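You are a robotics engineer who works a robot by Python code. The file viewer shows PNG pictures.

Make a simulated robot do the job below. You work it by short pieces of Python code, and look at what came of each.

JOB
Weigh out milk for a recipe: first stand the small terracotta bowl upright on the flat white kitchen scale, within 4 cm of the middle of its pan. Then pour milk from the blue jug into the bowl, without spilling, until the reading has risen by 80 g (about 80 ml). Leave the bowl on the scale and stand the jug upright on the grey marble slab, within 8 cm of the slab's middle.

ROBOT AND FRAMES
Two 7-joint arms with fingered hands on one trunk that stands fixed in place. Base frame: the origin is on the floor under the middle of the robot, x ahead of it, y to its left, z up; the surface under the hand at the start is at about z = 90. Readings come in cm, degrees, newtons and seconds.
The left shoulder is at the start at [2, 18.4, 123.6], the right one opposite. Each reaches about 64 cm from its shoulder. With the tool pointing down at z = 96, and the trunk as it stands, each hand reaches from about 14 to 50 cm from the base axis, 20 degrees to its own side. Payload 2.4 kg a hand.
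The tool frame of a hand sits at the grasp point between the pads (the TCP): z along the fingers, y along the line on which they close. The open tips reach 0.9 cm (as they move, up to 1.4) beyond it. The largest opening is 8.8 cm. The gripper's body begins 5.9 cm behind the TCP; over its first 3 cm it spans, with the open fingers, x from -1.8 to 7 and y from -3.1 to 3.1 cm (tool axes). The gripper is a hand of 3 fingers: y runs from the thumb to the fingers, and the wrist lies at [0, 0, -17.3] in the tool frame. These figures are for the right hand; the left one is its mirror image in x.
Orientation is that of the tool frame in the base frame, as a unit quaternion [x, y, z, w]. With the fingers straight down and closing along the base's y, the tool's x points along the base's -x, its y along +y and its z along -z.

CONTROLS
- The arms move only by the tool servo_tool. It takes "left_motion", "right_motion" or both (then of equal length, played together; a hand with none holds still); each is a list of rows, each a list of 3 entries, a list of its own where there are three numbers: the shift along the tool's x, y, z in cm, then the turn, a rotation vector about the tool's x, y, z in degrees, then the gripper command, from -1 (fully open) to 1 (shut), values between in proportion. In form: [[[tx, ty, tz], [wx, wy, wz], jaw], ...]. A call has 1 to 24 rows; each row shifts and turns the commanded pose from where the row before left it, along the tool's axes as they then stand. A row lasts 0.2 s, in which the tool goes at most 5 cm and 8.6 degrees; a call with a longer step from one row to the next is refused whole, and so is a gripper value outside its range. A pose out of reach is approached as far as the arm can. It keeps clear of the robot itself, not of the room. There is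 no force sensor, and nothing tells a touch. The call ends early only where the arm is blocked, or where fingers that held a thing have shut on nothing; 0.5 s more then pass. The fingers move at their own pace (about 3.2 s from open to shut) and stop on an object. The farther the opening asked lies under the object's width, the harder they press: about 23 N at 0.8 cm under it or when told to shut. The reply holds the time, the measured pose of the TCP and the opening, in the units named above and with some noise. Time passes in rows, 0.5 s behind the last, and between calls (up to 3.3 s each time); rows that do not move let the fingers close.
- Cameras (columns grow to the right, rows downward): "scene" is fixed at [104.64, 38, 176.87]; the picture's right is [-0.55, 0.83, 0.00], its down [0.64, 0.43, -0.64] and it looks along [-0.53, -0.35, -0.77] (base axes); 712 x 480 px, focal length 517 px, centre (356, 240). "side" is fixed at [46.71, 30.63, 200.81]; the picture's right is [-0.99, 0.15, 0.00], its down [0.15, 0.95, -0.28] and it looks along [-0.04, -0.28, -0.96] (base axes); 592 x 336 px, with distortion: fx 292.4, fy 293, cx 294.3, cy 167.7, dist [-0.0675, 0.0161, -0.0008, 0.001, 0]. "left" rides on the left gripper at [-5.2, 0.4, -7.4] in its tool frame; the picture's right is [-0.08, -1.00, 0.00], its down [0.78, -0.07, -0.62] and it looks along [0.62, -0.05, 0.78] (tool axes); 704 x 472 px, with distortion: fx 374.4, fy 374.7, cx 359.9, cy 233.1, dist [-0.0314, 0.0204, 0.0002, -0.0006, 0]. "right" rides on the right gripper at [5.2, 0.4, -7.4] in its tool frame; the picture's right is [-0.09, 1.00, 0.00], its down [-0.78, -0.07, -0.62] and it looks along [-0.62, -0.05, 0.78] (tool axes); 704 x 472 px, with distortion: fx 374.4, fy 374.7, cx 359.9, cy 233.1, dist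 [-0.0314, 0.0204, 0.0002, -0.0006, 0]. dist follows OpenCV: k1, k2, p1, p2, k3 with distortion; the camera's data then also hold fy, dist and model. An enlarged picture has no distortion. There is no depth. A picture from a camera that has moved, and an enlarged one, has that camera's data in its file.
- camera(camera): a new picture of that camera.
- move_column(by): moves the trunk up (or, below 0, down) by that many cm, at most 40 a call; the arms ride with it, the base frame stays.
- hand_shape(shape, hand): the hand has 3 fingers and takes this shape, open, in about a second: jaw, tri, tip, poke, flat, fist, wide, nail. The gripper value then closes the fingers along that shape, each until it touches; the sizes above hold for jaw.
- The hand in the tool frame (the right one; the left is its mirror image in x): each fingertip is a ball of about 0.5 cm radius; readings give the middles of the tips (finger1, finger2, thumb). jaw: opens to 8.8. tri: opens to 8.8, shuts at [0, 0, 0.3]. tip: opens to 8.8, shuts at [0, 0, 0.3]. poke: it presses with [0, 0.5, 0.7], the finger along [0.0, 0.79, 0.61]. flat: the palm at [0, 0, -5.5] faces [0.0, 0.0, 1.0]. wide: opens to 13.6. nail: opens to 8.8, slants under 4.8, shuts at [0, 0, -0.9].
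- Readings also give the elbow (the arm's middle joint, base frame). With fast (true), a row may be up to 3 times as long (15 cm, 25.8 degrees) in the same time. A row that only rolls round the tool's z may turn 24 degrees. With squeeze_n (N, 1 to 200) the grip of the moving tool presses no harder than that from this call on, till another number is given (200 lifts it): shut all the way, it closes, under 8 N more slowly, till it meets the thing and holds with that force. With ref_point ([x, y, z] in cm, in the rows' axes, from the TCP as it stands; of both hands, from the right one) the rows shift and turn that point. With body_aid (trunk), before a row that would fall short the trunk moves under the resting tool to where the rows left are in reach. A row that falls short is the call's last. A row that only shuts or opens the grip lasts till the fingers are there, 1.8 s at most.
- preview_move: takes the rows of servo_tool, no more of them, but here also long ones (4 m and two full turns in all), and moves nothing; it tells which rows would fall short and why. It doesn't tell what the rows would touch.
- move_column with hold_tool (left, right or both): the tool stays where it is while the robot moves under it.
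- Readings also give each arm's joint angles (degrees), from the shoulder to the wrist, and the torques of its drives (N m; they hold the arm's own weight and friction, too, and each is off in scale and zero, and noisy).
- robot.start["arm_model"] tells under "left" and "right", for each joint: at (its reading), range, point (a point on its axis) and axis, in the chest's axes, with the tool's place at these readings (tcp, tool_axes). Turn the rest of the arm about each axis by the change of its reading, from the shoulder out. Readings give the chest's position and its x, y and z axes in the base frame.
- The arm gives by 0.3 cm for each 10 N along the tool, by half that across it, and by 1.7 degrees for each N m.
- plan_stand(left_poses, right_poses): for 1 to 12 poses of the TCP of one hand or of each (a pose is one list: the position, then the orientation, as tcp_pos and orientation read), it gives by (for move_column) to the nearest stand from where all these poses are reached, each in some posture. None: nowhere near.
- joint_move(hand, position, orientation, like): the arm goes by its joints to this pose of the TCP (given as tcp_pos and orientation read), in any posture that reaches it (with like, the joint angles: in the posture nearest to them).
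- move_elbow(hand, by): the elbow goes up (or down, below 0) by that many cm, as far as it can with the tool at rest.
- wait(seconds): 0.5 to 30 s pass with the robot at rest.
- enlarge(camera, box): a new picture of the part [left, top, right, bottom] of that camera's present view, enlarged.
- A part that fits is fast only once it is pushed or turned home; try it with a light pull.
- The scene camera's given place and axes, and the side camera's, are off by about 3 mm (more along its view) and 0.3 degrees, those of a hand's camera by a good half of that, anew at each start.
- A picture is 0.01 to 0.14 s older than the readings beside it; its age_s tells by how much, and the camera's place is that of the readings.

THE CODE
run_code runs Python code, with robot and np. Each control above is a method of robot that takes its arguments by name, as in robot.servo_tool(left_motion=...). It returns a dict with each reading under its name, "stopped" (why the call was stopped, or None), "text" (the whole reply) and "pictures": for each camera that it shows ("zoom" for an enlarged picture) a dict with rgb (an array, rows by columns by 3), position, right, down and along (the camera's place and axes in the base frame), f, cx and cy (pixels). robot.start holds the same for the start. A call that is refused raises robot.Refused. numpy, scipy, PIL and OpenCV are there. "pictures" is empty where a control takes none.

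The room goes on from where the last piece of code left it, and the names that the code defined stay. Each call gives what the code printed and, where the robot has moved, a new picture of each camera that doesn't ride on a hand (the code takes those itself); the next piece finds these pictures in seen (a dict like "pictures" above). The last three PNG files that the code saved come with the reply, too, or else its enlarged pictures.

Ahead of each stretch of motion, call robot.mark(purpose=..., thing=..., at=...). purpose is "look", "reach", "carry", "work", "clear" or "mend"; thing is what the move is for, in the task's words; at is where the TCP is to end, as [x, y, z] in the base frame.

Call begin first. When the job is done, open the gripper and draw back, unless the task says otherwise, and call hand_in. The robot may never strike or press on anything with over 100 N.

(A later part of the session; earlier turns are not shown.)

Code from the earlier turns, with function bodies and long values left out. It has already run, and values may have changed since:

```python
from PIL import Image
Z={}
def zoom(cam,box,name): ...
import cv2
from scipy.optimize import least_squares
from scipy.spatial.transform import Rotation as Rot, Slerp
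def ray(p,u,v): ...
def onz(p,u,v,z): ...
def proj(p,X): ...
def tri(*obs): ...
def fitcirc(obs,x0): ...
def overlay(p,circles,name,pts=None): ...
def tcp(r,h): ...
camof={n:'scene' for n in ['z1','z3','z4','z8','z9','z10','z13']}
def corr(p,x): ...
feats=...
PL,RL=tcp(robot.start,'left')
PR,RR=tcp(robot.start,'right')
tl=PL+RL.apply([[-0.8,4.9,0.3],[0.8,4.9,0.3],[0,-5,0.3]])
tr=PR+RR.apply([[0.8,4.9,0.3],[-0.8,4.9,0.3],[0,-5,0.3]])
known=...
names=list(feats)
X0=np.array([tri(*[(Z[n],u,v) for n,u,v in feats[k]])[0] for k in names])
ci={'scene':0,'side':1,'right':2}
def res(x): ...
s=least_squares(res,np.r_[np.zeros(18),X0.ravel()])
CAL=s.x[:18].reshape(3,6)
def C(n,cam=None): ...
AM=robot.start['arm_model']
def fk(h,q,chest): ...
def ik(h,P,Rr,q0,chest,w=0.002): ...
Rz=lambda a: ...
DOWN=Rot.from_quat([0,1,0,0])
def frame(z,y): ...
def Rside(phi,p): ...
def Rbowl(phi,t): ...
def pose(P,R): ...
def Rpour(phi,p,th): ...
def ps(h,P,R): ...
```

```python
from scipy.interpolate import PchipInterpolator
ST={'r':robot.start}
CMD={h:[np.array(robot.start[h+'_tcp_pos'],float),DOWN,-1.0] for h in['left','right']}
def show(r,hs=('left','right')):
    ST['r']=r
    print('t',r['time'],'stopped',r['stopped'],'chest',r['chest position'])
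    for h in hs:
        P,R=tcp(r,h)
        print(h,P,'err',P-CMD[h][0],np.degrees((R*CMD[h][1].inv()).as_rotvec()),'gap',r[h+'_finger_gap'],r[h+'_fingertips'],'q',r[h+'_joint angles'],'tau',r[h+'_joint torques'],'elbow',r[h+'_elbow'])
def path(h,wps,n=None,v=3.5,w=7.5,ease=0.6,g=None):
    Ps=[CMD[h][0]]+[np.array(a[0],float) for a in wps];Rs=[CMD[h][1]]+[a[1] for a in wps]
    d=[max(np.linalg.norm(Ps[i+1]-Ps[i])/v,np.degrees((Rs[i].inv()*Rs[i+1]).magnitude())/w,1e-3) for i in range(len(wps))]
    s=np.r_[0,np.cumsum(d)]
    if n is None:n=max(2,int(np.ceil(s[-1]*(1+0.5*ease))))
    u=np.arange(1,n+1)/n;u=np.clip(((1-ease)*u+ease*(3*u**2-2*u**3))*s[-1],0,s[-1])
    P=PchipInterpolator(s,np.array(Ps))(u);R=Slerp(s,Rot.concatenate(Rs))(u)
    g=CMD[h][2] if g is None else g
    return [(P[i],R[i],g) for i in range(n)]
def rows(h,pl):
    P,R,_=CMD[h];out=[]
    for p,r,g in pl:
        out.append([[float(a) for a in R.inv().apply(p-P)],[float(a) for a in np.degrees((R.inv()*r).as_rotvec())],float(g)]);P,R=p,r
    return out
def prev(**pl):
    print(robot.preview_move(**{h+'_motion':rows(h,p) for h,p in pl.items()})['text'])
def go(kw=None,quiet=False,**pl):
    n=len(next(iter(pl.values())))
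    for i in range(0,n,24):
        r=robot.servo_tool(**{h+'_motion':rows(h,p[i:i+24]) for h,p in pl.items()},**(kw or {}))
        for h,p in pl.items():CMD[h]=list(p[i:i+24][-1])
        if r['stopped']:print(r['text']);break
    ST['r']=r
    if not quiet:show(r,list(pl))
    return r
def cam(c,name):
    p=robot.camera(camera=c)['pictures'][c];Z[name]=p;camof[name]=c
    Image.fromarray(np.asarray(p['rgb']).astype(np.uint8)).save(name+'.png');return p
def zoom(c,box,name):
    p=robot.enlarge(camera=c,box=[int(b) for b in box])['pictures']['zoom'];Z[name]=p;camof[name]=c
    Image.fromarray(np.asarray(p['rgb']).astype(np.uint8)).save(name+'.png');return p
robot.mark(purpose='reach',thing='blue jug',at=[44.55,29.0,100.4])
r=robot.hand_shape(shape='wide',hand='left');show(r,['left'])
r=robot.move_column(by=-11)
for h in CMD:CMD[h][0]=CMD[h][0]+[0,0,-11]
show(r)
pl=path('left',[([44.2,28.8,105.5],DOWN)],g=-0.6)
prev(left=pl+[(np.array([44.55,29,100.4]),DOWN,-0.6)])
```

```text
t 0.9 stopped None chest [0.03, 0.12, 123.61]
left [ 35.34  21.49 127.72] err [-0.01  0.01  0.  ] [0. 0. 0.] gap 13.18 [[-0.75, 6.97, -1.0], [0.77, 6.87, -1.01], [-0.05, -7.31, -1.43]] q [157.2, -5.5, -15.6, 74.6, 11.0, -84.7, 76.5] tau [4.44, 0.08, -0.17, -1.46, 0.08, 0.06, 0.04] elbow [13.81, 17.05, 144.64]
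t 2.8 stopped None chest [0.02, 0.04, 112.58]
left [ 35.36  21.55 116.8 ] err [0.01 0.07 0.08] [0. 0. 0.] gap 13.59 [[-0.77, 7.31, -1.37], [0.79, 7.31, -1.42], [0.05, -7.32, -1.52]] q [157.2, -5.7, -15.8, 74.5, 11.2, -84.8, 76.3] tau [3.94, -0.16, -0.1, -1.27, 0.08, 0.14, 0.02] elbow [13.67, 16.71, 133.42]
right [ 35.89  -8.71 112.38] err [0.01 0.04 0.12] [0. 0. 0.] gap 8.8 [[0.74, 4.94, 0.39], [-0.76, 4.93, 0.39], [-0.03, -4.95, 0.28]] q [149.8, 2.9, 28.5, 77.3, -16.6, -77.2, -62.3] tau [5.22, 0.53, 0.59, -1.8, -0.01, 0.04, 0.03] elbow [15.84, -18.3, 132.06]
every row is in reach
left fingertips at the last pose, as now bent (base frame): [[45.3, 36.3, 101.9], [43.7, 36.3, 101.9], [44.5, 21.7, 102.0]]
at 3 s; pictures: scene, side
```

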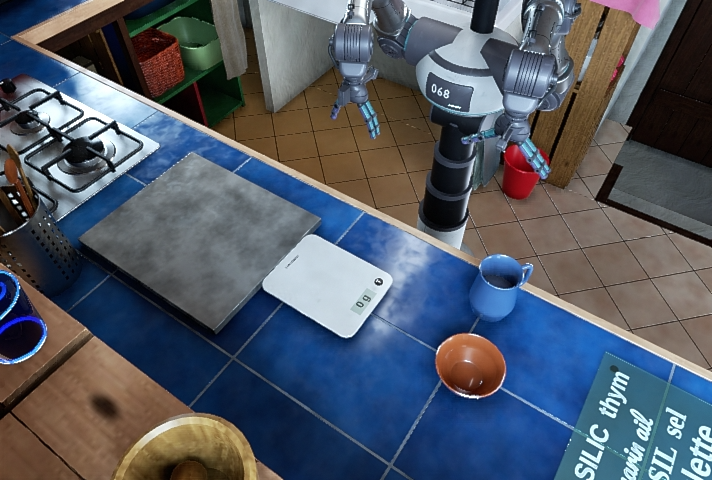

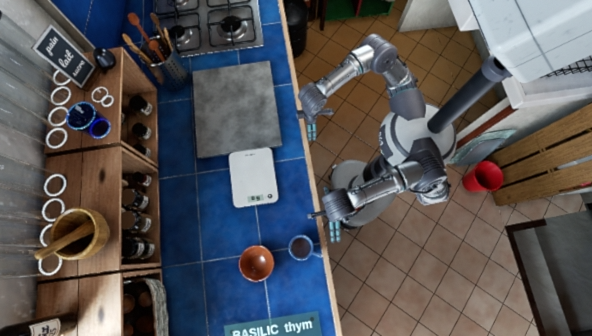

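```python
go(left=pl)
p=cam('left','L1')
overlay(p,[(44.55,29.0,101.4,3.98)],'L1o')
zoom('scene',[440,160,600,330],'z15')
```

```text
t 4.6 stopped None chest [0.02, 0.04, 112.58]
left [ 44.03  28.92 105.46] err [-0.17  0.12 -0.04] [ 0.    0.   -0.11] gap 10.76 [[-0.83, 5.9, -0.25], [0.84, 5.96, -0.29], [0.01, -5.95, -0.33]] q [124.6, 8.0, -17.3, 44.5, 9.9, -80.5, 71.9] tau [7.32, -1.28, -0.03, -1.23, 0.06, 0.15, 0.05] elbow [22.77, 22.54, 123.75]
at 5 s; pictures: scene, side, L1.png, L1o.png, z15.png
```

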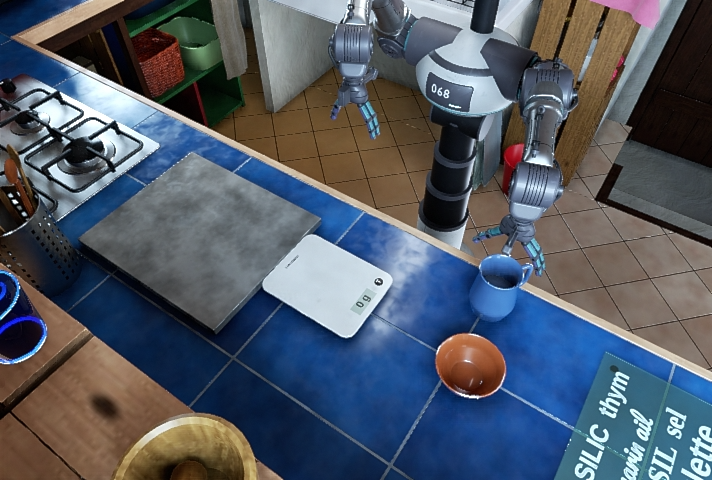

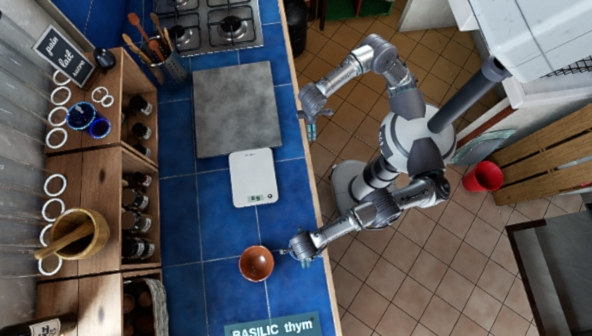

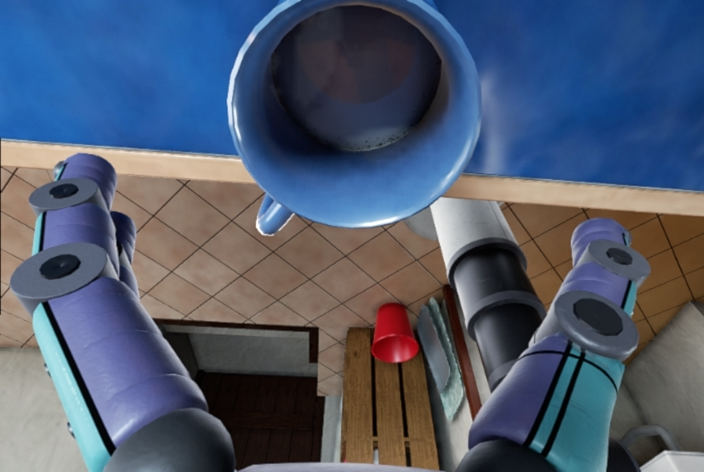

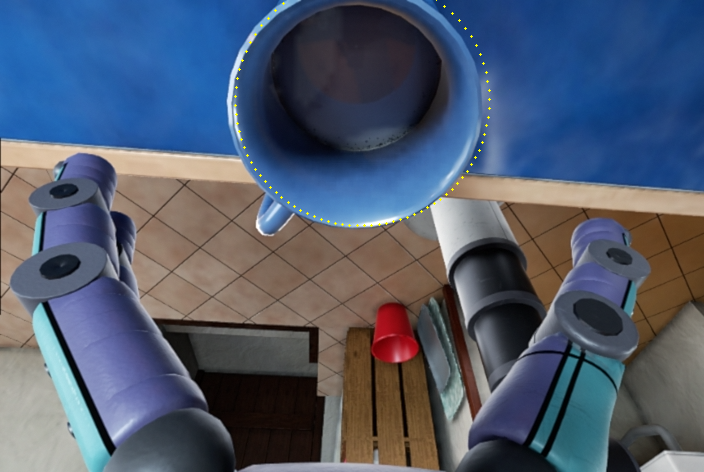

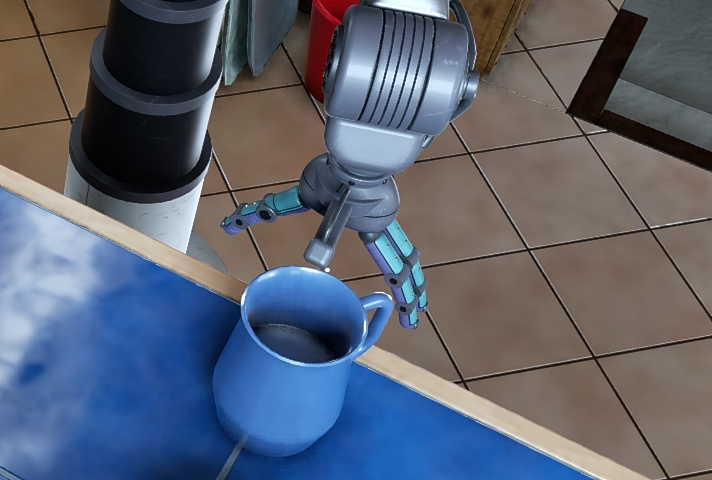

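```python
JP=np.array([44.5,29.15,100.2])
pl=path('left',[(JP,DOWN)],n=4,g=-0.45)
pl+=[(JP,DOWN,1.0)]
go(left=pl)
cam('left','L2')
zoom('scene',[450,200,570,330],'z16')
```

```text
t 7.9 stopped None chest [0.03, 0.05, 112.58]
left [ 44.45  29.27 100.06] err [-0.05  0.12 -0.14] [0.23 0.   0.11] gap 6.62 [[-0.82, 3.76, 0.3], [0.82, 3.67, 0.34], [-0.03, -3.97, 0.3]] q [119.7, 8.2, -16.4, 48.9, 10.6, -71.2, 71.3] tau [6.96, -1.19, 0.02, -1.28, 0.19, 0.12, 0.05] elbow [23.75, 22.7, 122.31]
at 8 s; pictures: scene, side, L2.png, z16.png
```

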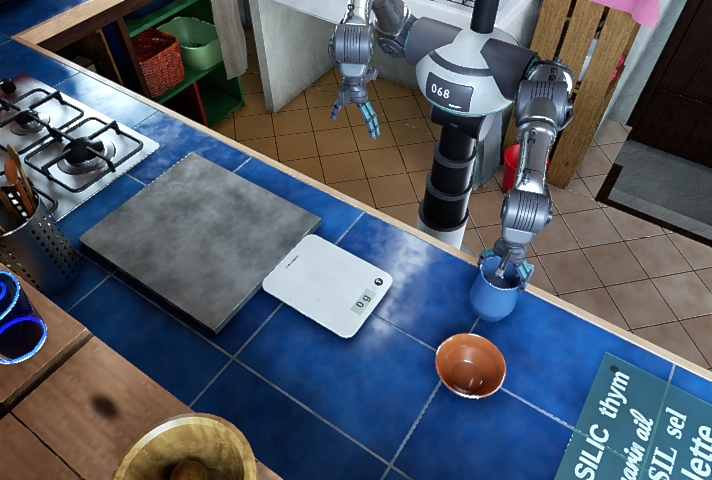

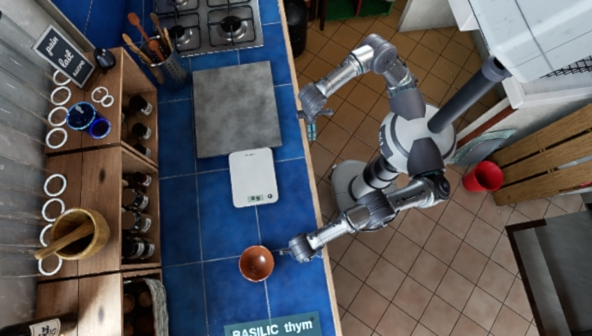

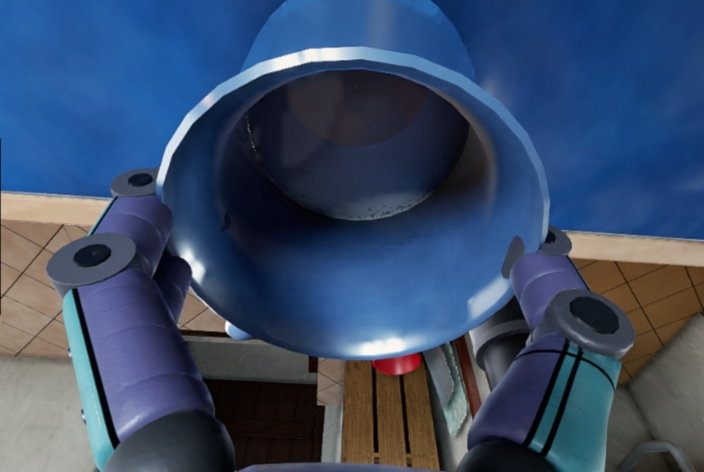

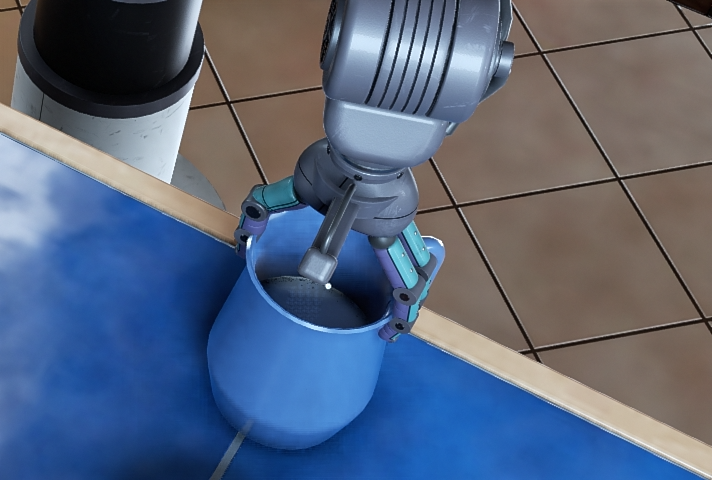

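```python
JS=np.array([43.8,13.5,100.2]);RS=Rz(-125)*DOWN
robot.mark(purpose='carry',thing='blue jug',at=list(JS))
pl=path('left',[(JP+[0,0,1.5],DOWN),(JP+[-0.1,-2,2.4],Rz(-12)*DOWN),(JS+[0,0,2.0],RS)],n=22,v=1.2)
prev(left=pl)
print(np.abs(np.array([r_[1] for r_ in rows('left',pl)])).max(0))
go(left=pl)
cam('left','L3')
zoom('scene',[380,160,520,310],'z17')
```

```text
every row is in reach
left fingertips at the last pose, as now bent (base frame): [[46.4, 10.7, 102.0], [47.2, 12.1, 102.0], [40.5, 15.8, 102.0]]
[0.   0.   8.03]
t 12.6 stopped None chest [0.06, 0.04, 112.58]
left [ 43.8   13.53 102.27] err [0.   0.03 0.07] [-0.11  0.2  -0.23] gap 6.58 [[-0.82, 3.76, 0.3], [0.82, 3.67, 0.34], [-0.03, -3.97, 0.3]] q [126.9, -0.1, 14.0, 58.5, -11.6, -69.7, -22.5] tau [8.45, 0.58, 0.97, -2.12, 0.03, 0.08, 0.02] elbow [22.71, 18.16, 124.87]
at 13 s; pictures: scene, side, L3.png, z17.png
```

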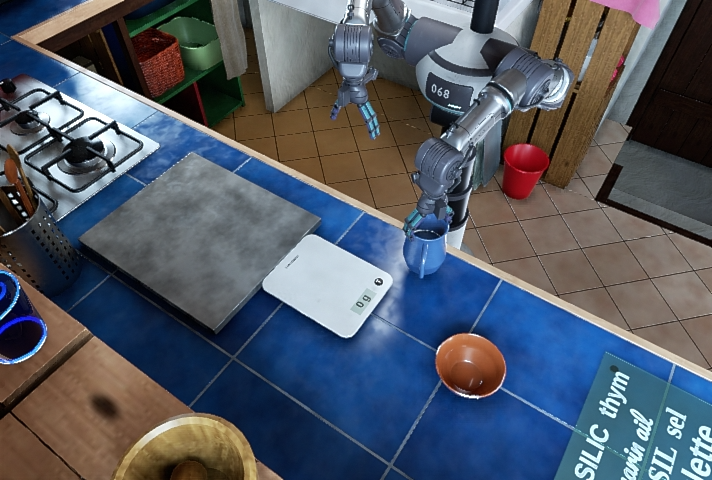

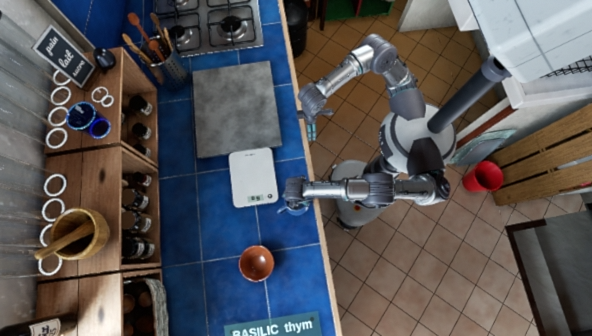

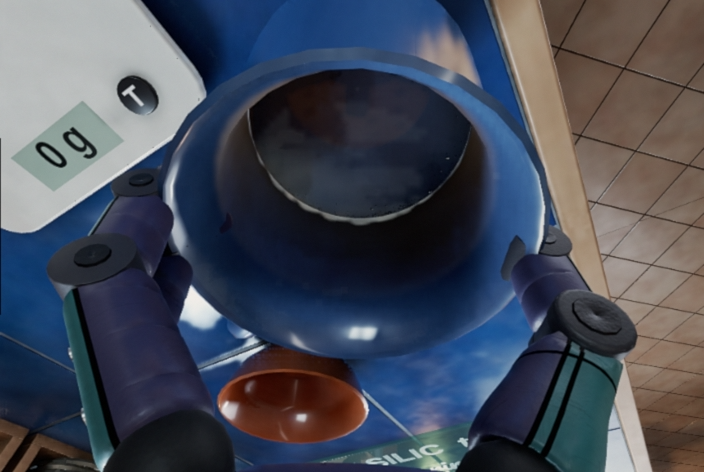

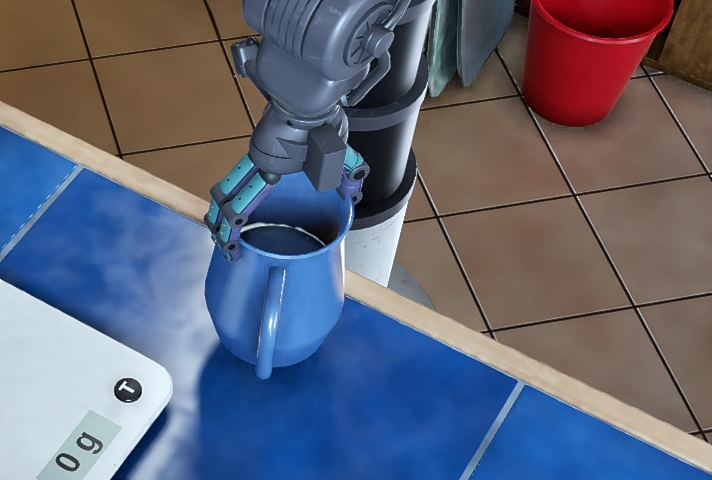

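```python
zoom('left',[200,320,390,450],'Lb')
pl=path('left',[(JS+[0,0,-0.25],RS)],n=5,ease=1)
go(left=pl)
robot.mark(purpose='clear',thing='blue jug',at=[43.8,13.5,105])
go(left=[(CMD['left'][0],RS,-0.45)])
cam('left','L4')
```

```text
t 14.1 stopped None chest [0.05, 0.05, 112.58]
left [ 43.74  13.62 100.32] err [-0.06  0.12  0.37] [-0.21  0.15 -0.13] gap 6.57 [[-0.82, 3.76, 0.3], [0.82, 3.67, 0.34], [-0.03, -3.97, 0.3]] q [125.1, 0.0, 13.5, 60.7, -11.9, -65.7, -22.3] tau [7.44, 0.42, 0.94, -2.13, 0.08, 0.01, -0.02] elbow [23.07, 17.83, 124.45]
t 15.8 stopped None chest [0.04, 0.04, 112.58]
left [ 43.74  13.64 100.06] err [-0.06  0.14  0.11] [-0.21  0.15 -0.13] gap 9.78 [[-0.71, 5.47, 0.06], [0.79, 5.47, 0.09], [0.0, -5.59, -0.05]] q [124.8, 0.0, 13.5, 60.2, -11.9, -65.9, -22.3] tau [6.9, 0.48, 0.79, -1.31, 0.07, 0.05, 0.03] elbow [23.12, 17.9, 124.12]
at 16 s; pictures: scene, side, Lb.png, L4.png
```

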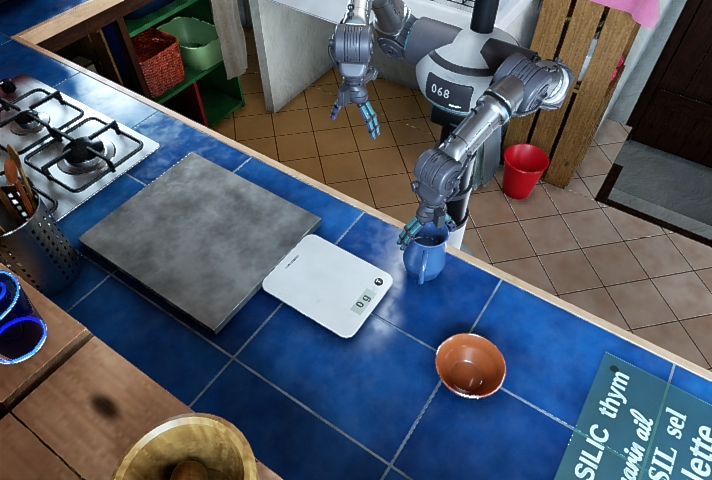

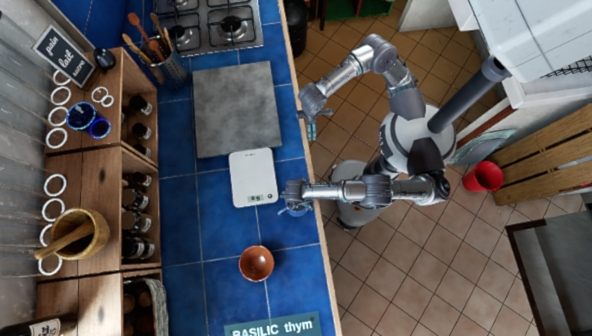

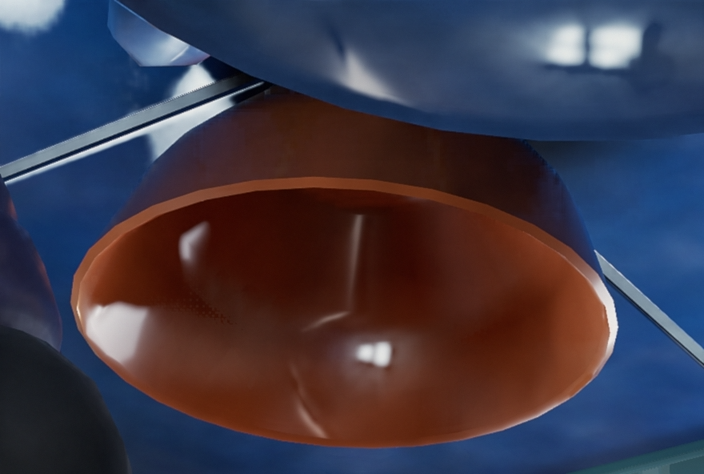

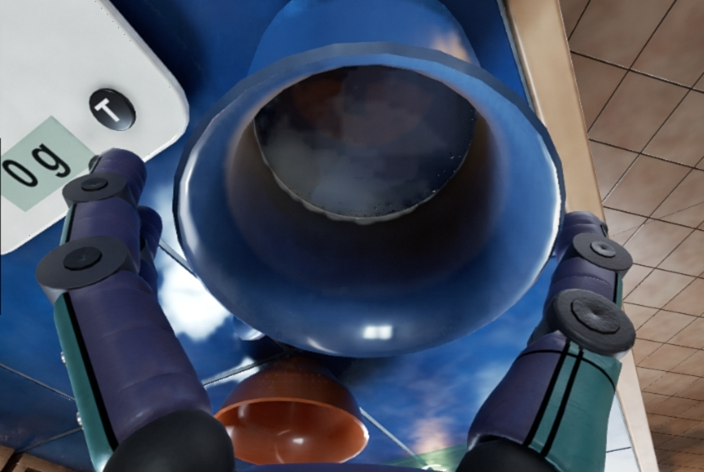

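```python
brim=[(71,300),(100,238),(190,193),(320,177),(450,196),(560,240),(617,320),(590,380),(500,430),(370,448),(240,432),(130,385)]
print('bowl rim',fitcirc([(Z['Lb'],brim),(C('z2'),[(129,192),(208,112),(281,190),(205,272),(150,138),(260,134),(260,246),(150,248)])],[60,32,95,6]))
for z in [94.7,94.9,95.1]:
    P=np.array([onz(Z['Lb'],u,v,z)[:2] for u,v in brim]);s=least_squares(lambda x:np.linalg.norm(P-x[:2],axis=1)-x[2],[60,32,6]);print(z,s.x)
bc=fitcirc([(Z['Lb'],brim),(C('z2'),[(129,192),(208,112),(281,190),(205,272),(150,138),(260,134),(260,246),(150,248)])],[60,32,95,6])[0]
def dens(pts):
    pts=np.array(pts,float);return np.vstack([np.linspace(pts[i],pts[i+1],8) for i in range(len(pts)-1)])
sl=dens([(112,228),(135,192),(160,160),(205,122),(245,100),(275,87)]);sr=dens([(604,275),(585,225),(560,175),(525,141)])
for z in np.arange(90,95,0.5):
    print(z,[round(float(min(np.linalg.norm(onz(Z['Lb'],u,v,z)[:2]-bc[:2]) for u,v in s_)),2) for s_ in (sl,sr)])
def circ_r(p,pts,r,x0):
    s=least_squares(lambda x:[np.linalg.norm(onz(p,u,v,x[2])[:2]-x[:2])-r for u,v in pts],x0);return s.x,np.abs(s.fun).max()
jr4=[(173,205),(195,125),(270,62),(365,42),(465,60),(535,115),(566,200),(545,270),(480,330),(380,357),(280,338),(205,283)]
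jr1=[(227,100),(240,50),(275,8),(440,12),(472,55),(482,105),(465,170),(420,212),(355,228),(295,213),(245,165)]
jr2=[(158,190),(185,118),(260,63),(350,46),(450,68),(520,122),(550,205),(530,270),(460,335),(370,360),(270,338),(195,285)]
for r_ in [3.9,3.98]:
    print(r_,circ_r(Z['L4'],jr4,r_,[44,13,101]),circ_r(Z['L1'],jr1,r_,[44,29,101]),circ_r(Z['L2'],jr2,r_,[44,29,101]))
print('milk',fitcirc([(Z['L1'],[(290,120),(320,144),(360,152),(400,141),(428,110)]),(C('z4'),[(265,178),(305,168),(350,176),(400,204),(428,235)])],[44.5,29,95,4]))
```

```text
bowl rim (array([60.54, 31.76, 95.15,  5.97]), np.float64(0.11))
94.7 [61.16 32.45  6.13]
94.9 [60.89 32.14  6.04]
95.1 [60.62 31.83  5.96]
90.0 [2.79, 3.78]
90.5 [3.1, 3.75]
91.0 [3.55, 3.87]
91.5 [4.04, 4.14]
92.0 [4.48, 4.51]
92.5 [4.82, 4.92]
93.0 [5.11, 5.18]
93.5 [5.3, 5.4]
94.0 [5.44, 5.57]
94.5 [5.59, 5.74]
3.9 (array([ 43.53,  13.55, 101.55]), np.float64(0.07410871897114335)) (array([ 44.56,  29.2 , 101.73]), np.float64(0.03067054610658948)) (array([ 44.51,  29.2 , 101.55]), np.float64(0.1361689487340283))
3.98 (array([ 43.58,  13.64, 101.43]), np.float64(0.07562889781528392)) (array([ 44.46,  29.2 , 101.51]), np.float64(0.03129968546440187)) (array([ 44.4 ,  29.19, 101.43]), np.float64(0.13896215799237632))
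milk (array([44.18, 29.11, 94.63,  3.91]), np.float64(0.13))
at 16 s; pictures: none, as the robot has not moved
```

```python
BC=np.array([60.55,31.77]);RB=Rbowl(13,42);u13=Rz(13).apply([1,0,0])
BG=np.r_[BC,92.7]-4.85*u13-RB.apply([0,0,0.3])
ch=-np.sin(np.radians(25))*u13+np.cos(np.radians(25))*np.array([0,0,1])
sl_=Slerp([0,1],Rot.concatenate([RS,RB]))
pl=path('left',[([43.8,13.7,103.8],RS),([46.5,19.5,105.0],sl_(0.4)),(BG+5.0*ch,RB)],v=2.5,w=7)
pl=[(p,r,-0.45 if i<4 else 0.55) for i,(p,r,g) in enumerate(pl)]
for p,r,g in pl:print(p,g)
robot.mark(purpose='reach',thing='small terracotta bowl',at=list(BG))
prev(left=pl+[(BG,RB,0.55)])
go(left=pl)
p=cam('left','L5')
overlay(p,[(*BC,95.1,5.97)],'L5o')
zoom('scene',[390,210,560,410],'z18')
# finger joints in the tool frame when gripping the jug
P2=np.array([44.45,29.27,100.06])
for u,v,x in [(141,180,-1.4),(92,255,-1.45),(551,237,-0.6),(595,313,-0.7)]:
    o,d=ray(Z['L2'],u,v);o=DOWN.inv().apply(o-P2);d=DOWN.inv().apply(d);print(o+d*(x-o[0])/d[0])
```

```text
[ 43.8   13.52 101.17] -0.45
[ 43.8   13.58 102.74] -0.45
[ 43.8   13.71 103.82] -0.45
[ 44.02  14.31 104.27] -0.45
[ 44.62  15.67 104.65] 0.55
[ 45.49  17.51 104.9 ] 0.55
[ 46.43  19.36 105.  ] 0.55
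[ 47.33  21.   104.8 ] 0.55
[ 48.32  22.64 104.18] 0.55
[ 49.35  24.26 103.21] 0.55
[ 50.38  25.79 102.01] 0.55
[ 51.37  27.2  100.7 ] 0.55
[52.27 28.43 99.42] 0.55
[53.02 29.44 98.3 ] 0.55
[53.57 30.16 97.45] 0.55
every row is in reach
left fingertips at the last pose, as now bent (base frame): [[59.7, 30.8, 96.6], [59.4, 32.3, 96.6], [51.5, 29.7, 89.4]]
t 19.3 stopped None chest [0.03, 0.04, 112.58]
left [53.48 30.23 97.48] err [-0.09  0.07  0.03] [-0.   -0.03 -0.3 ] gap 3.11 [[-0.77, 1.91, 0.3], [0.78, 2.02, 0.32], [0.05, -2.09, 0.19]] q [119.9, 12.1, -5.0, 67.0, -5.5, -10.4, 4.3] tau [7.33, -0.4, 0.57, -1.43, 0.02, 0.18, 0.0] elbow [23.4, 23.5, 122.05]
[-1.4   3.96 -1.5 ]
[-1.45  3.67 -3.57]
[-0.6  -4.15 -1.29]
[-0.7  -3.99 -3.42]
at 19 s; pictures: scene, side, L5.png, L5o.png, z18.png
```

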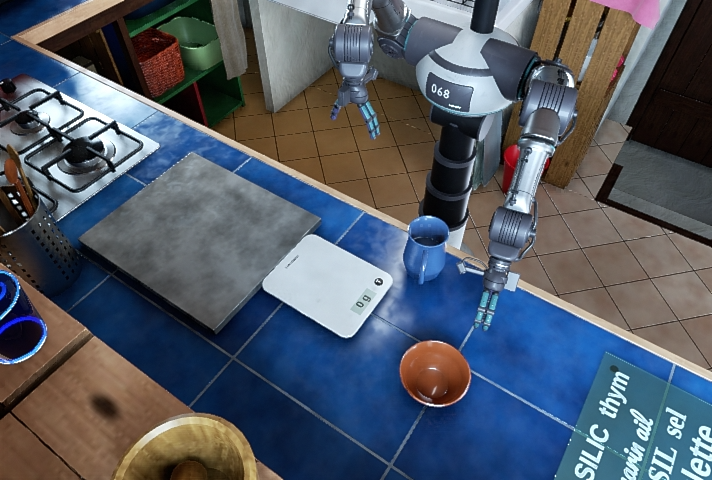

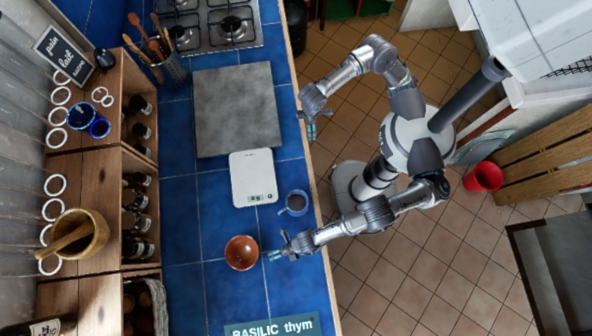

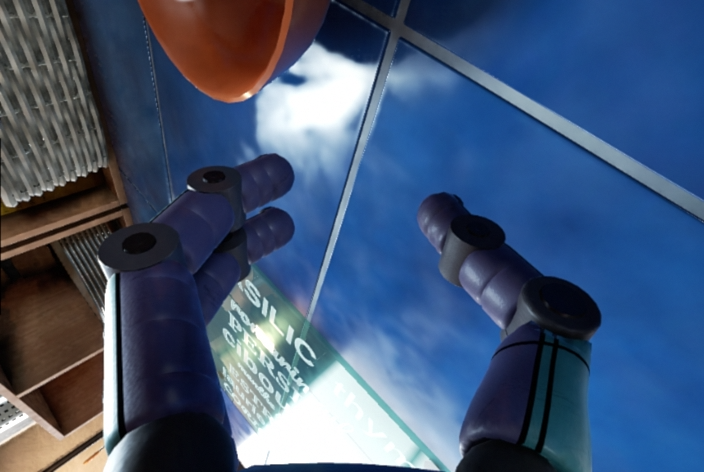

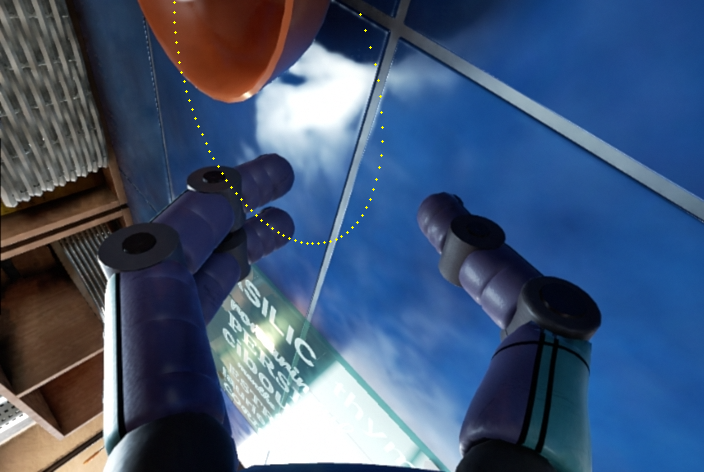

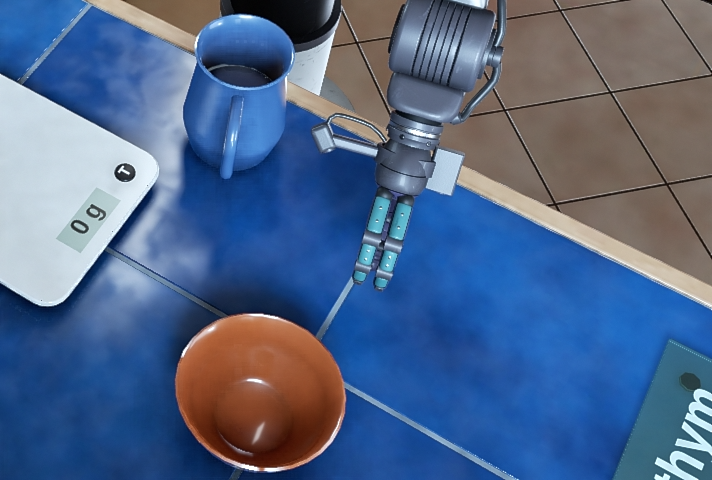

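```python
zoom('scene',[390,330,480,418],'z19')
zoom('side',[215,228,275,276],'z20')
def rimpts(p):
    im=np.asarray(p['rgb']).astype(int);m=((im[...,0]>im[...,2]+8)).astype(np.uint8)
    m=cv2.morphologyEx(m,cv2.MORPH_OPEN,np.ones((7,7),np.uint8))
    cs,_=cv2.findContours(m,cv2.RETR_EXTERNAL,cv2.CHAIN_APPROX_NONE);c=max(cs,key=cv2.contourArea)
    return cv2.convexHull(c)[:,0].astype(float)
print(fitcirc([(C('z19'),rimpts(Z['z19'])),(C('z20'),rimpts(Z['z20']))],[64,27,95,6]))
zoom('side',[270,180,325,225],'z21')
```

```text
(array([65.22, 27.36, 95.09,  5.99]), np.float64(0.05))
at 19 s; pictures: z19.png, z20.png, z21.png
```

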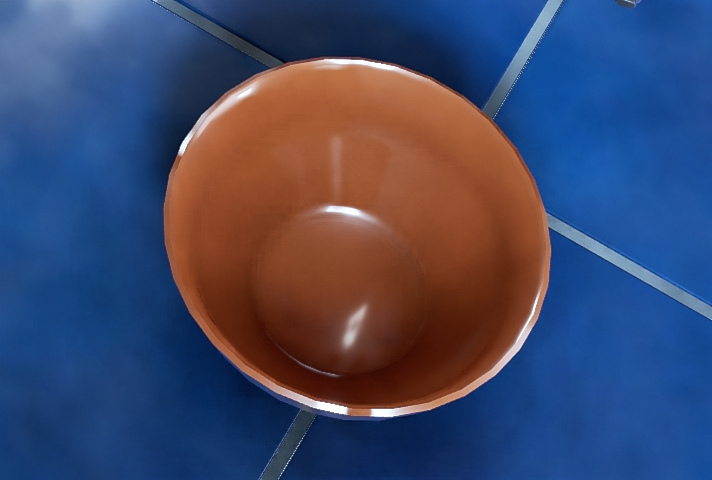

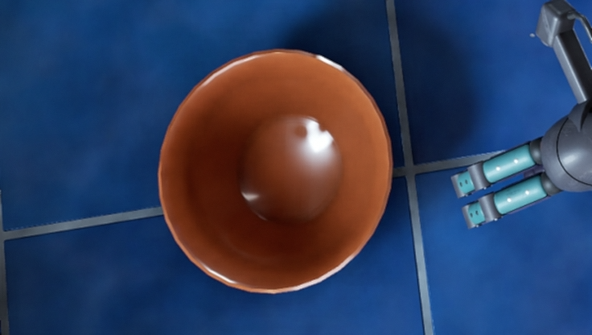

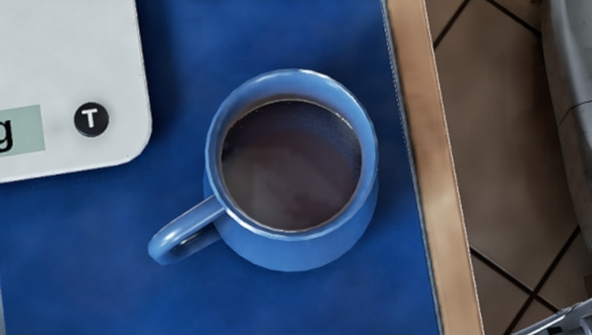

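```python
BC=np.array([65.22,27.36]);RB=Rbowl(8,54);ub=Rz(8).apply([1,0,0])
BG=np.r_[BC,93.0]-5.03*ub-RB.apply([0,0,0.3])
ch=-np.sin(np.radians(25))*ub+np.cos(np.radians(25))*np.array([0,0,1])
jr=[(205,155),(228,97),(290,68),(355,95),(379,158),(355,215),(295,240),(232,215)]
print('jug',circ_r(C('z21'),jr,3.98,[44,13,101]),fitcirc([(C('z21'),jr),(Z['L4'],jr4)],[44,13,101,4]), onz(C('z21'),160,245,99.5))
H=106.1;chs=np.array([0,0,H]);q=ST['r']['left_joint angles']
for P,R in [(BG+4*ch,RB),(BG,RB),(BG+[-1,-1,5],RB),([53.4,1.3,95.2],Rbowl(-22,54)),([53.6,1.8,95.2],Rbowl(-28,54))]:
    q,e=ik('left',np.array(P),R,q,chs);print('L',P,q.round(0),round(e,2),fk('left',q,chs)[2][3],fk('left',q,chs)[2][5])
q=[70,20,80,100,0,30,0]
for P,R in [([38,8,100],Rside(45,8)),([44.2,14.2,98.2],Rside(45,8)),([54,-16,104],Rside(10,8)),([58.4,-7,103.6],Rpour(10,8,75)),([61,-31,100],Rside(-12,8))]:
    q,e=ik('right',np.array(P),R,q,chs);print('R',P,q.round(0),round(e,2),fk('right',q,chs)[2][3],fk('right',q,chs)[2][5])
qa=np.array(ST['r']['right_joint angles']);qb,_=ik('right',np.array([38,8,100]),Rside(45,8),[70,20,80,100,0,30,0],chs)
for t in np.linspace(0,1,9):
    P,R,pts=fk('right',qa+(qb-qa)*t,chs);print(P,R.apply([0,0,1]),pts[5])
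```

```text
jug (array([ 43.5 ,  13.5 , 102.03]), np.float64(0.03171553512513947)) (array([ 43.52,  13.5 , 101.56,   3.93]), np.float64(0.16)) [50.17 16.36 99.5 ]
L [58.32 26.39 96.8 ] [119.   8.  -3.  57.  -5.  -7.   4.] 0.0 [ 24.    21.73 115.24] [ 44.45  24.44 106.97]
L [60.   26.63 93.18] [107.   8.  -1.  43.  -5. -10.   4.] 0.0 [ 25.34  21.92 110.72] [ 46.13  24.68 103.34]
L [59.   25.63 98.18] [118.   6.  -3.  53.  -5. -11.   5.] 0.0 [ 24.12  21.15 115.15] [ 45.13  23.68 108.35]
L [53.4, 1.3, 95.2] [124. -11.  15.  72.  -9.   3.   1.] 0.0 [ 22.76  13.27 117.09] [ 40.41   6.55 105.37]
L [53.6, 1.8, 95.2] [121.  -2.  23.  71. -17.  -0.  -6.] 0.0 [ 23.69  16.53 116.32] [ 41.23   8.38 105.37]
R [38, 8, 100] [ 84.  25.  87. 118.   1.  48.  -4.] 0.0 [ 24.58 -26.28 103.59] [ 25.88  -4.12 102.41]
R [44.2, 14.2, 98.2] [82.  8. 87. 88. -0. 35. -4.] 0.0 [ 25.77 -19.14 102.62] [ 32.08   2.08 100.61]
R [54, -16, 104] [92. 46. 87. 94. 13. 39. -8.] 0.0 [ 20.52 -33.75 106.78] [ 37.12 -18.98 106.41]
R [58.4, -7, 103.6] [103.  15.  62.  70.   7.  49. -53.] 0.0 [ 25.39 -22.22 110.18] [ 41.11  -7.68 104.22]
R [61, -31, 100] [84. 38. 92. 54.  7. 28. -6.] 0.0 [ 22.36 -31.05 104.11] [ 44.23 -27.44 102.42]
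[ 35.89  -8.82 105.84] [-0. -0. -1.] [ 35.9   -8.8  123.15]
[ 36.33  -3.12 101.11] [-0.    0.24 -0.97] [ 36.37  -7.3  117.91]
[35.69  2.44 98.21] [-0.01  0.48 -0.88] [ 35.82  -5.88 113.38]
[34.75  7.21 97.12] [ 0.01  0.69 -0.73] [ 34.54  -4.67 109.7 ]
[34.16 10.68 97.45] [ 0.08  0.83 -0.55] [ 32.83  -3.76 106.9 ]
[34.29 12.52 98.55] [ 0.19  0.91 -0.37] [ 30.96  -3.22 104.92]
[35.19 12.63 99.7 ] [ 0.35  0.91 -0.23] [ 29.11  -3.1  103.62]
[ 36.58  11.05 100.3 ] [ 0.53  0.83 -0.15] [ 27.4   -3.4  102.84]
[ 38.   8. 100.] [ 0.7   0.7  -0.14] [ 25.88  -4.12 102.41]
at 19 s; pictures: none, as the robot has not moved
```

```python
robot.mark(purpose='reach',thing='small terracotta bowl',at=list(BG))
r=robot.move_column(by=-6.5,hold_tool='left');CMD['right'][0]=CMD['right'][0]+[0,0,-6.5];show(r)
def bowlpos():
    zoom('scene',[390,330,480,418],'z19');zoom('side',[215,228,275,276],'z20')
    return fitcirc([(C('z19'),rimpts(Z['z19'])),(C('z20'),rimpts(Z['z20']))],[64,27,95,6])
print(bowlpos())
JC=np.array([43.55,13.6]);RJ=Rside(45,8);uj=Rz(45).apply([1,0,0])
JG=np.r_[JC,98.3]+RJ.apply([0,0,0.9])
plr=path('right',[(JG-8.5*uj+[0,0,1.5],RJ)],n=22,ease=0.5)
r=robot.preview_move(right_motion=rows('right',plr[1::2]+[(JG,RJ,-1),(np.array([54,-16,104.]),Rside(10,8),-1),(np.array([58.4,-7,103.6]),Rpour(10,8,85),-1),(np.array([61,-31,100.]),Rside(-12,8),-1)]))
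print({k:v for k,v in r.items()})
```

```text
t 20.9 stopped None chest [0.09, 0.07, 106.16]
left [53.52 30.24 97.53] err [-0.05  0.08  0.08] [-0.08  0.22 -0.41] gap 3.11 [[-0.77, 1.91, 0.3], [0.78, 2.02, 0.32], [0.05, -2.09, 0.19]] q [128.5, 11.5, -5.8, 65.7, -5.6, -20.2, 3.6] tau [6.3, -1.19, 0.5, -1.34, 0.09, 0.32, 0.06] elbow [21.95, 23.5, 118.15]
right [ 35.95  -8.71 105.84] err [0.07 0.04 0.08] [0. 0. 0.] gap 8.8 [[0.74, 4.94, 0.39], [-0.76, 4.93, 0.39], [-0.03, -4.95, 0.28]] q [149.8, 3.0, 28.7, 77.4, -16.8, -77.2, -62.1] tau [6.06, 1.17, 0.65, -1.83, -0.03, 0.04, 0.04] elbow [15.99, -18.4, 125.75]
(array([66.91, 25.8 , 95.14,  5.99]), np.float64(0.06))
{'stopped': None, 'text': 'every row is in reach\nright fingertips at the last pose, as now bent (base frame): [[60.5, -35.9, 100.8], [60.3, -35.8, 99.2], [62.4, -26.2, 100.0]]', 'every row is in reach': '', 'right fingertips at the last pose, as now bent (base frame)': [[60.5, -35.9, 100.8], [60.3, -35.8, 99.2], [62.4, -26.2, 100.0]], 'pictures': {}}
at 21 s; pictures: scene, side, z19.png, z20.png
```

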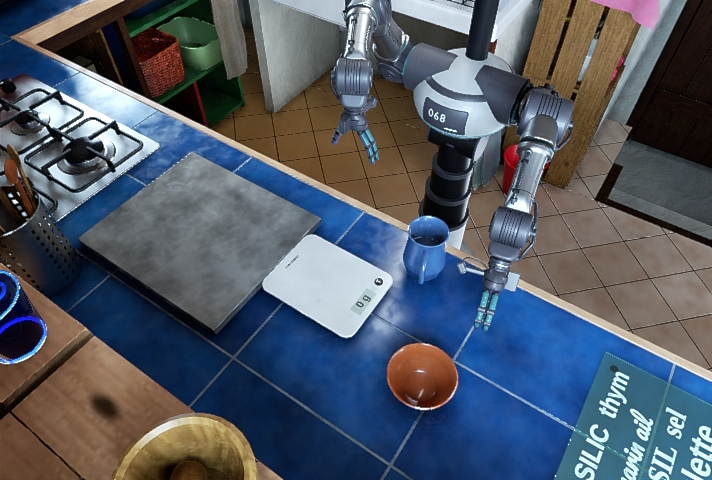

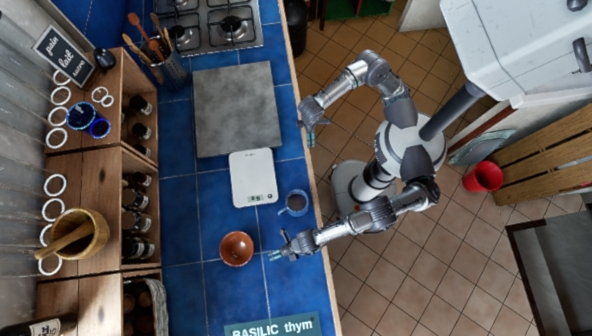

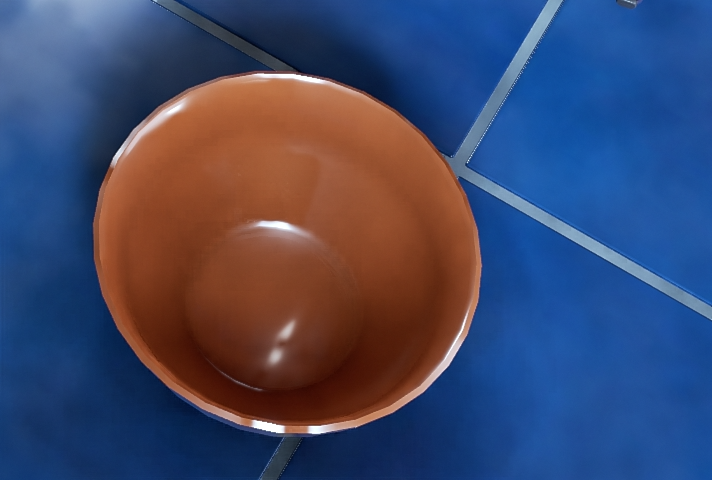

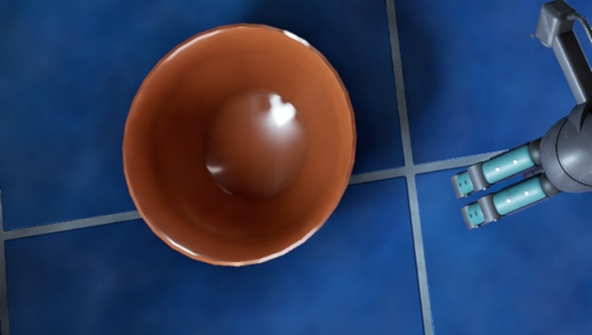

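```python
print(bowlpos())
r=robot.wait(seconds=0.5);print(r['time'])
print(bowlpos())
```

```text
(array([66.91, 25.8 , 95.14,  5.99]), np.float64(0.06))
21.4
(array([66.9 , 25.8 , 95.14,  5.99]), np.float64(0.06))
at 21 s; pictures: scene, side, z19.png, z20.png
```

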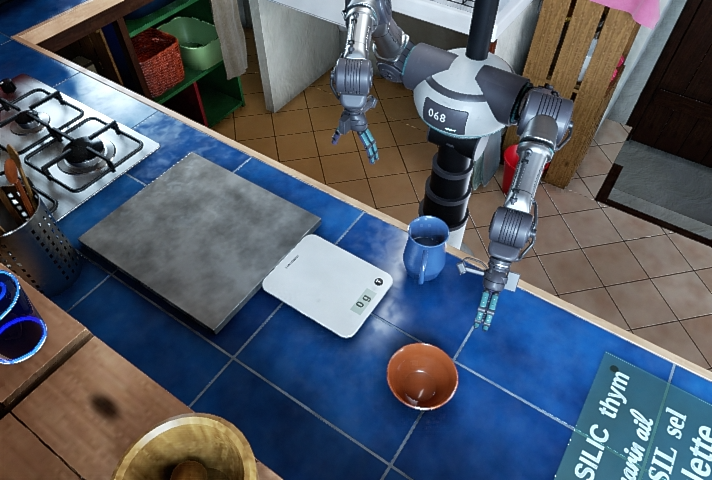

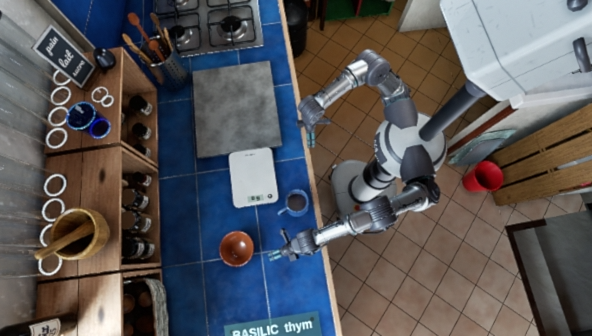

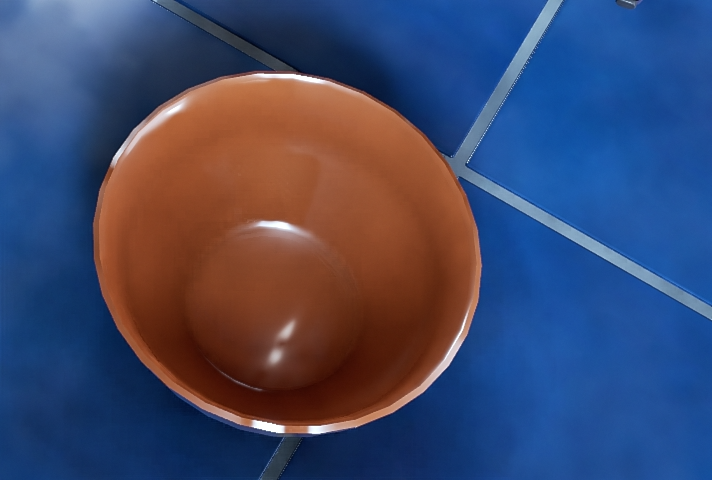

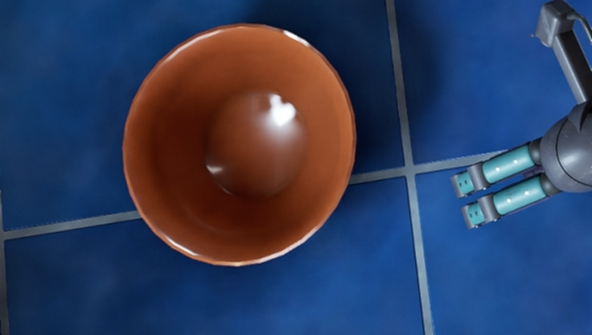

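```python
BC=np.array([66.9,25.8]);RB=Rbowl(6.5,58);ub=Rz(6.5).apply([1,0,0])
BG=np.r_[BC,93.1]-5.07*ub-RB.apply([0,0,0.3])
ch=-np.sin(np.radians(27))*ub+np.cos(np.radians(27))*np.array([0,0,1])
prev(left=path('left',[(BG+4*ch,RB),(BG,RB)]))
P5,R5=np.array([53.48,30.23,97.48]),Rbowl(13,42)
for u,v,x in [(214,177,-1.4),(139,243,-1.45),(478,230,-0.6),(560,299,-0.7)]:
    o,d=ray(Z['L5'],u,v);o=R5.inv().apply(o-P5);d=R5.inv().apply(d);print(o+d*(x-o[0])/d[0])
hp=np.array([[0,7.9,-1],[0,-7.9,-1],[0,6.4,0],[0,-6.4,0],[7,0,-7],[-4.5,0,-9]])
print('min dist',min(np.linalg.norm((p+r.apply(hp))[:,:2]-JC,axis=1).min() for p,r,g in plr),'min z',min((p+r.apply(hp))[:,2].min() for p,r,g in plr))
print(max(np.linalg.norm(a[1]) for a in rows('right',plr)))
robot.mark(purpose='reach',thing='blue jug',at=list(JG))
robot.hand_shape(shape='wide',hand='right')
go(right=[(p,r,-0.7) for p,r,g in plr])
p=cam('right','R1');overlay(p,[(*JC,101.5,3.98),(*JC,98.3,3.7),(*JC,93.3,4.35)],'R1o')
zoom('scene',[330,160,480,300],'z22')
```

```text
every row is in reach
left fingertips at the last pose, as now bent (base frame): [[62.9, 24.5, 94.9], [62.8, 26.1, 95.0], [60.7, 25.1, 91.4]]
[-1.4   2.89 -1.28]
[-1.45  3.34 -3.36]
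[-0.6  -2.49 -1.34]
[-0.7  -3.41 -3.3 ]
min dist 9.942495136287919 min z 96.47109580843946
8.305905741576376
t 27.1 stopped None chest [0.02, -0.06, 105.96]
right [38.15  8.14 99.83] err [-0.02 -0.08  0.16] [-0.1  -0.06 -0.26] gap 11.86 [[0.78, 6.27, -0.41], [-0.8, 6.33, -0.48], [-0.04, -6.32, -0.57]] q [75.1, 24.4, 96.2, 117.5, 4.2, 48.9, -15.5] tau [6.33, -0.16, 3.09, 0.59, -0.28, -0.06, 0.0] elbow [24.08, -25.86, 100.35]
at 27 s; pictures: scene, side, R1.png, R1o.png, z22.png
```

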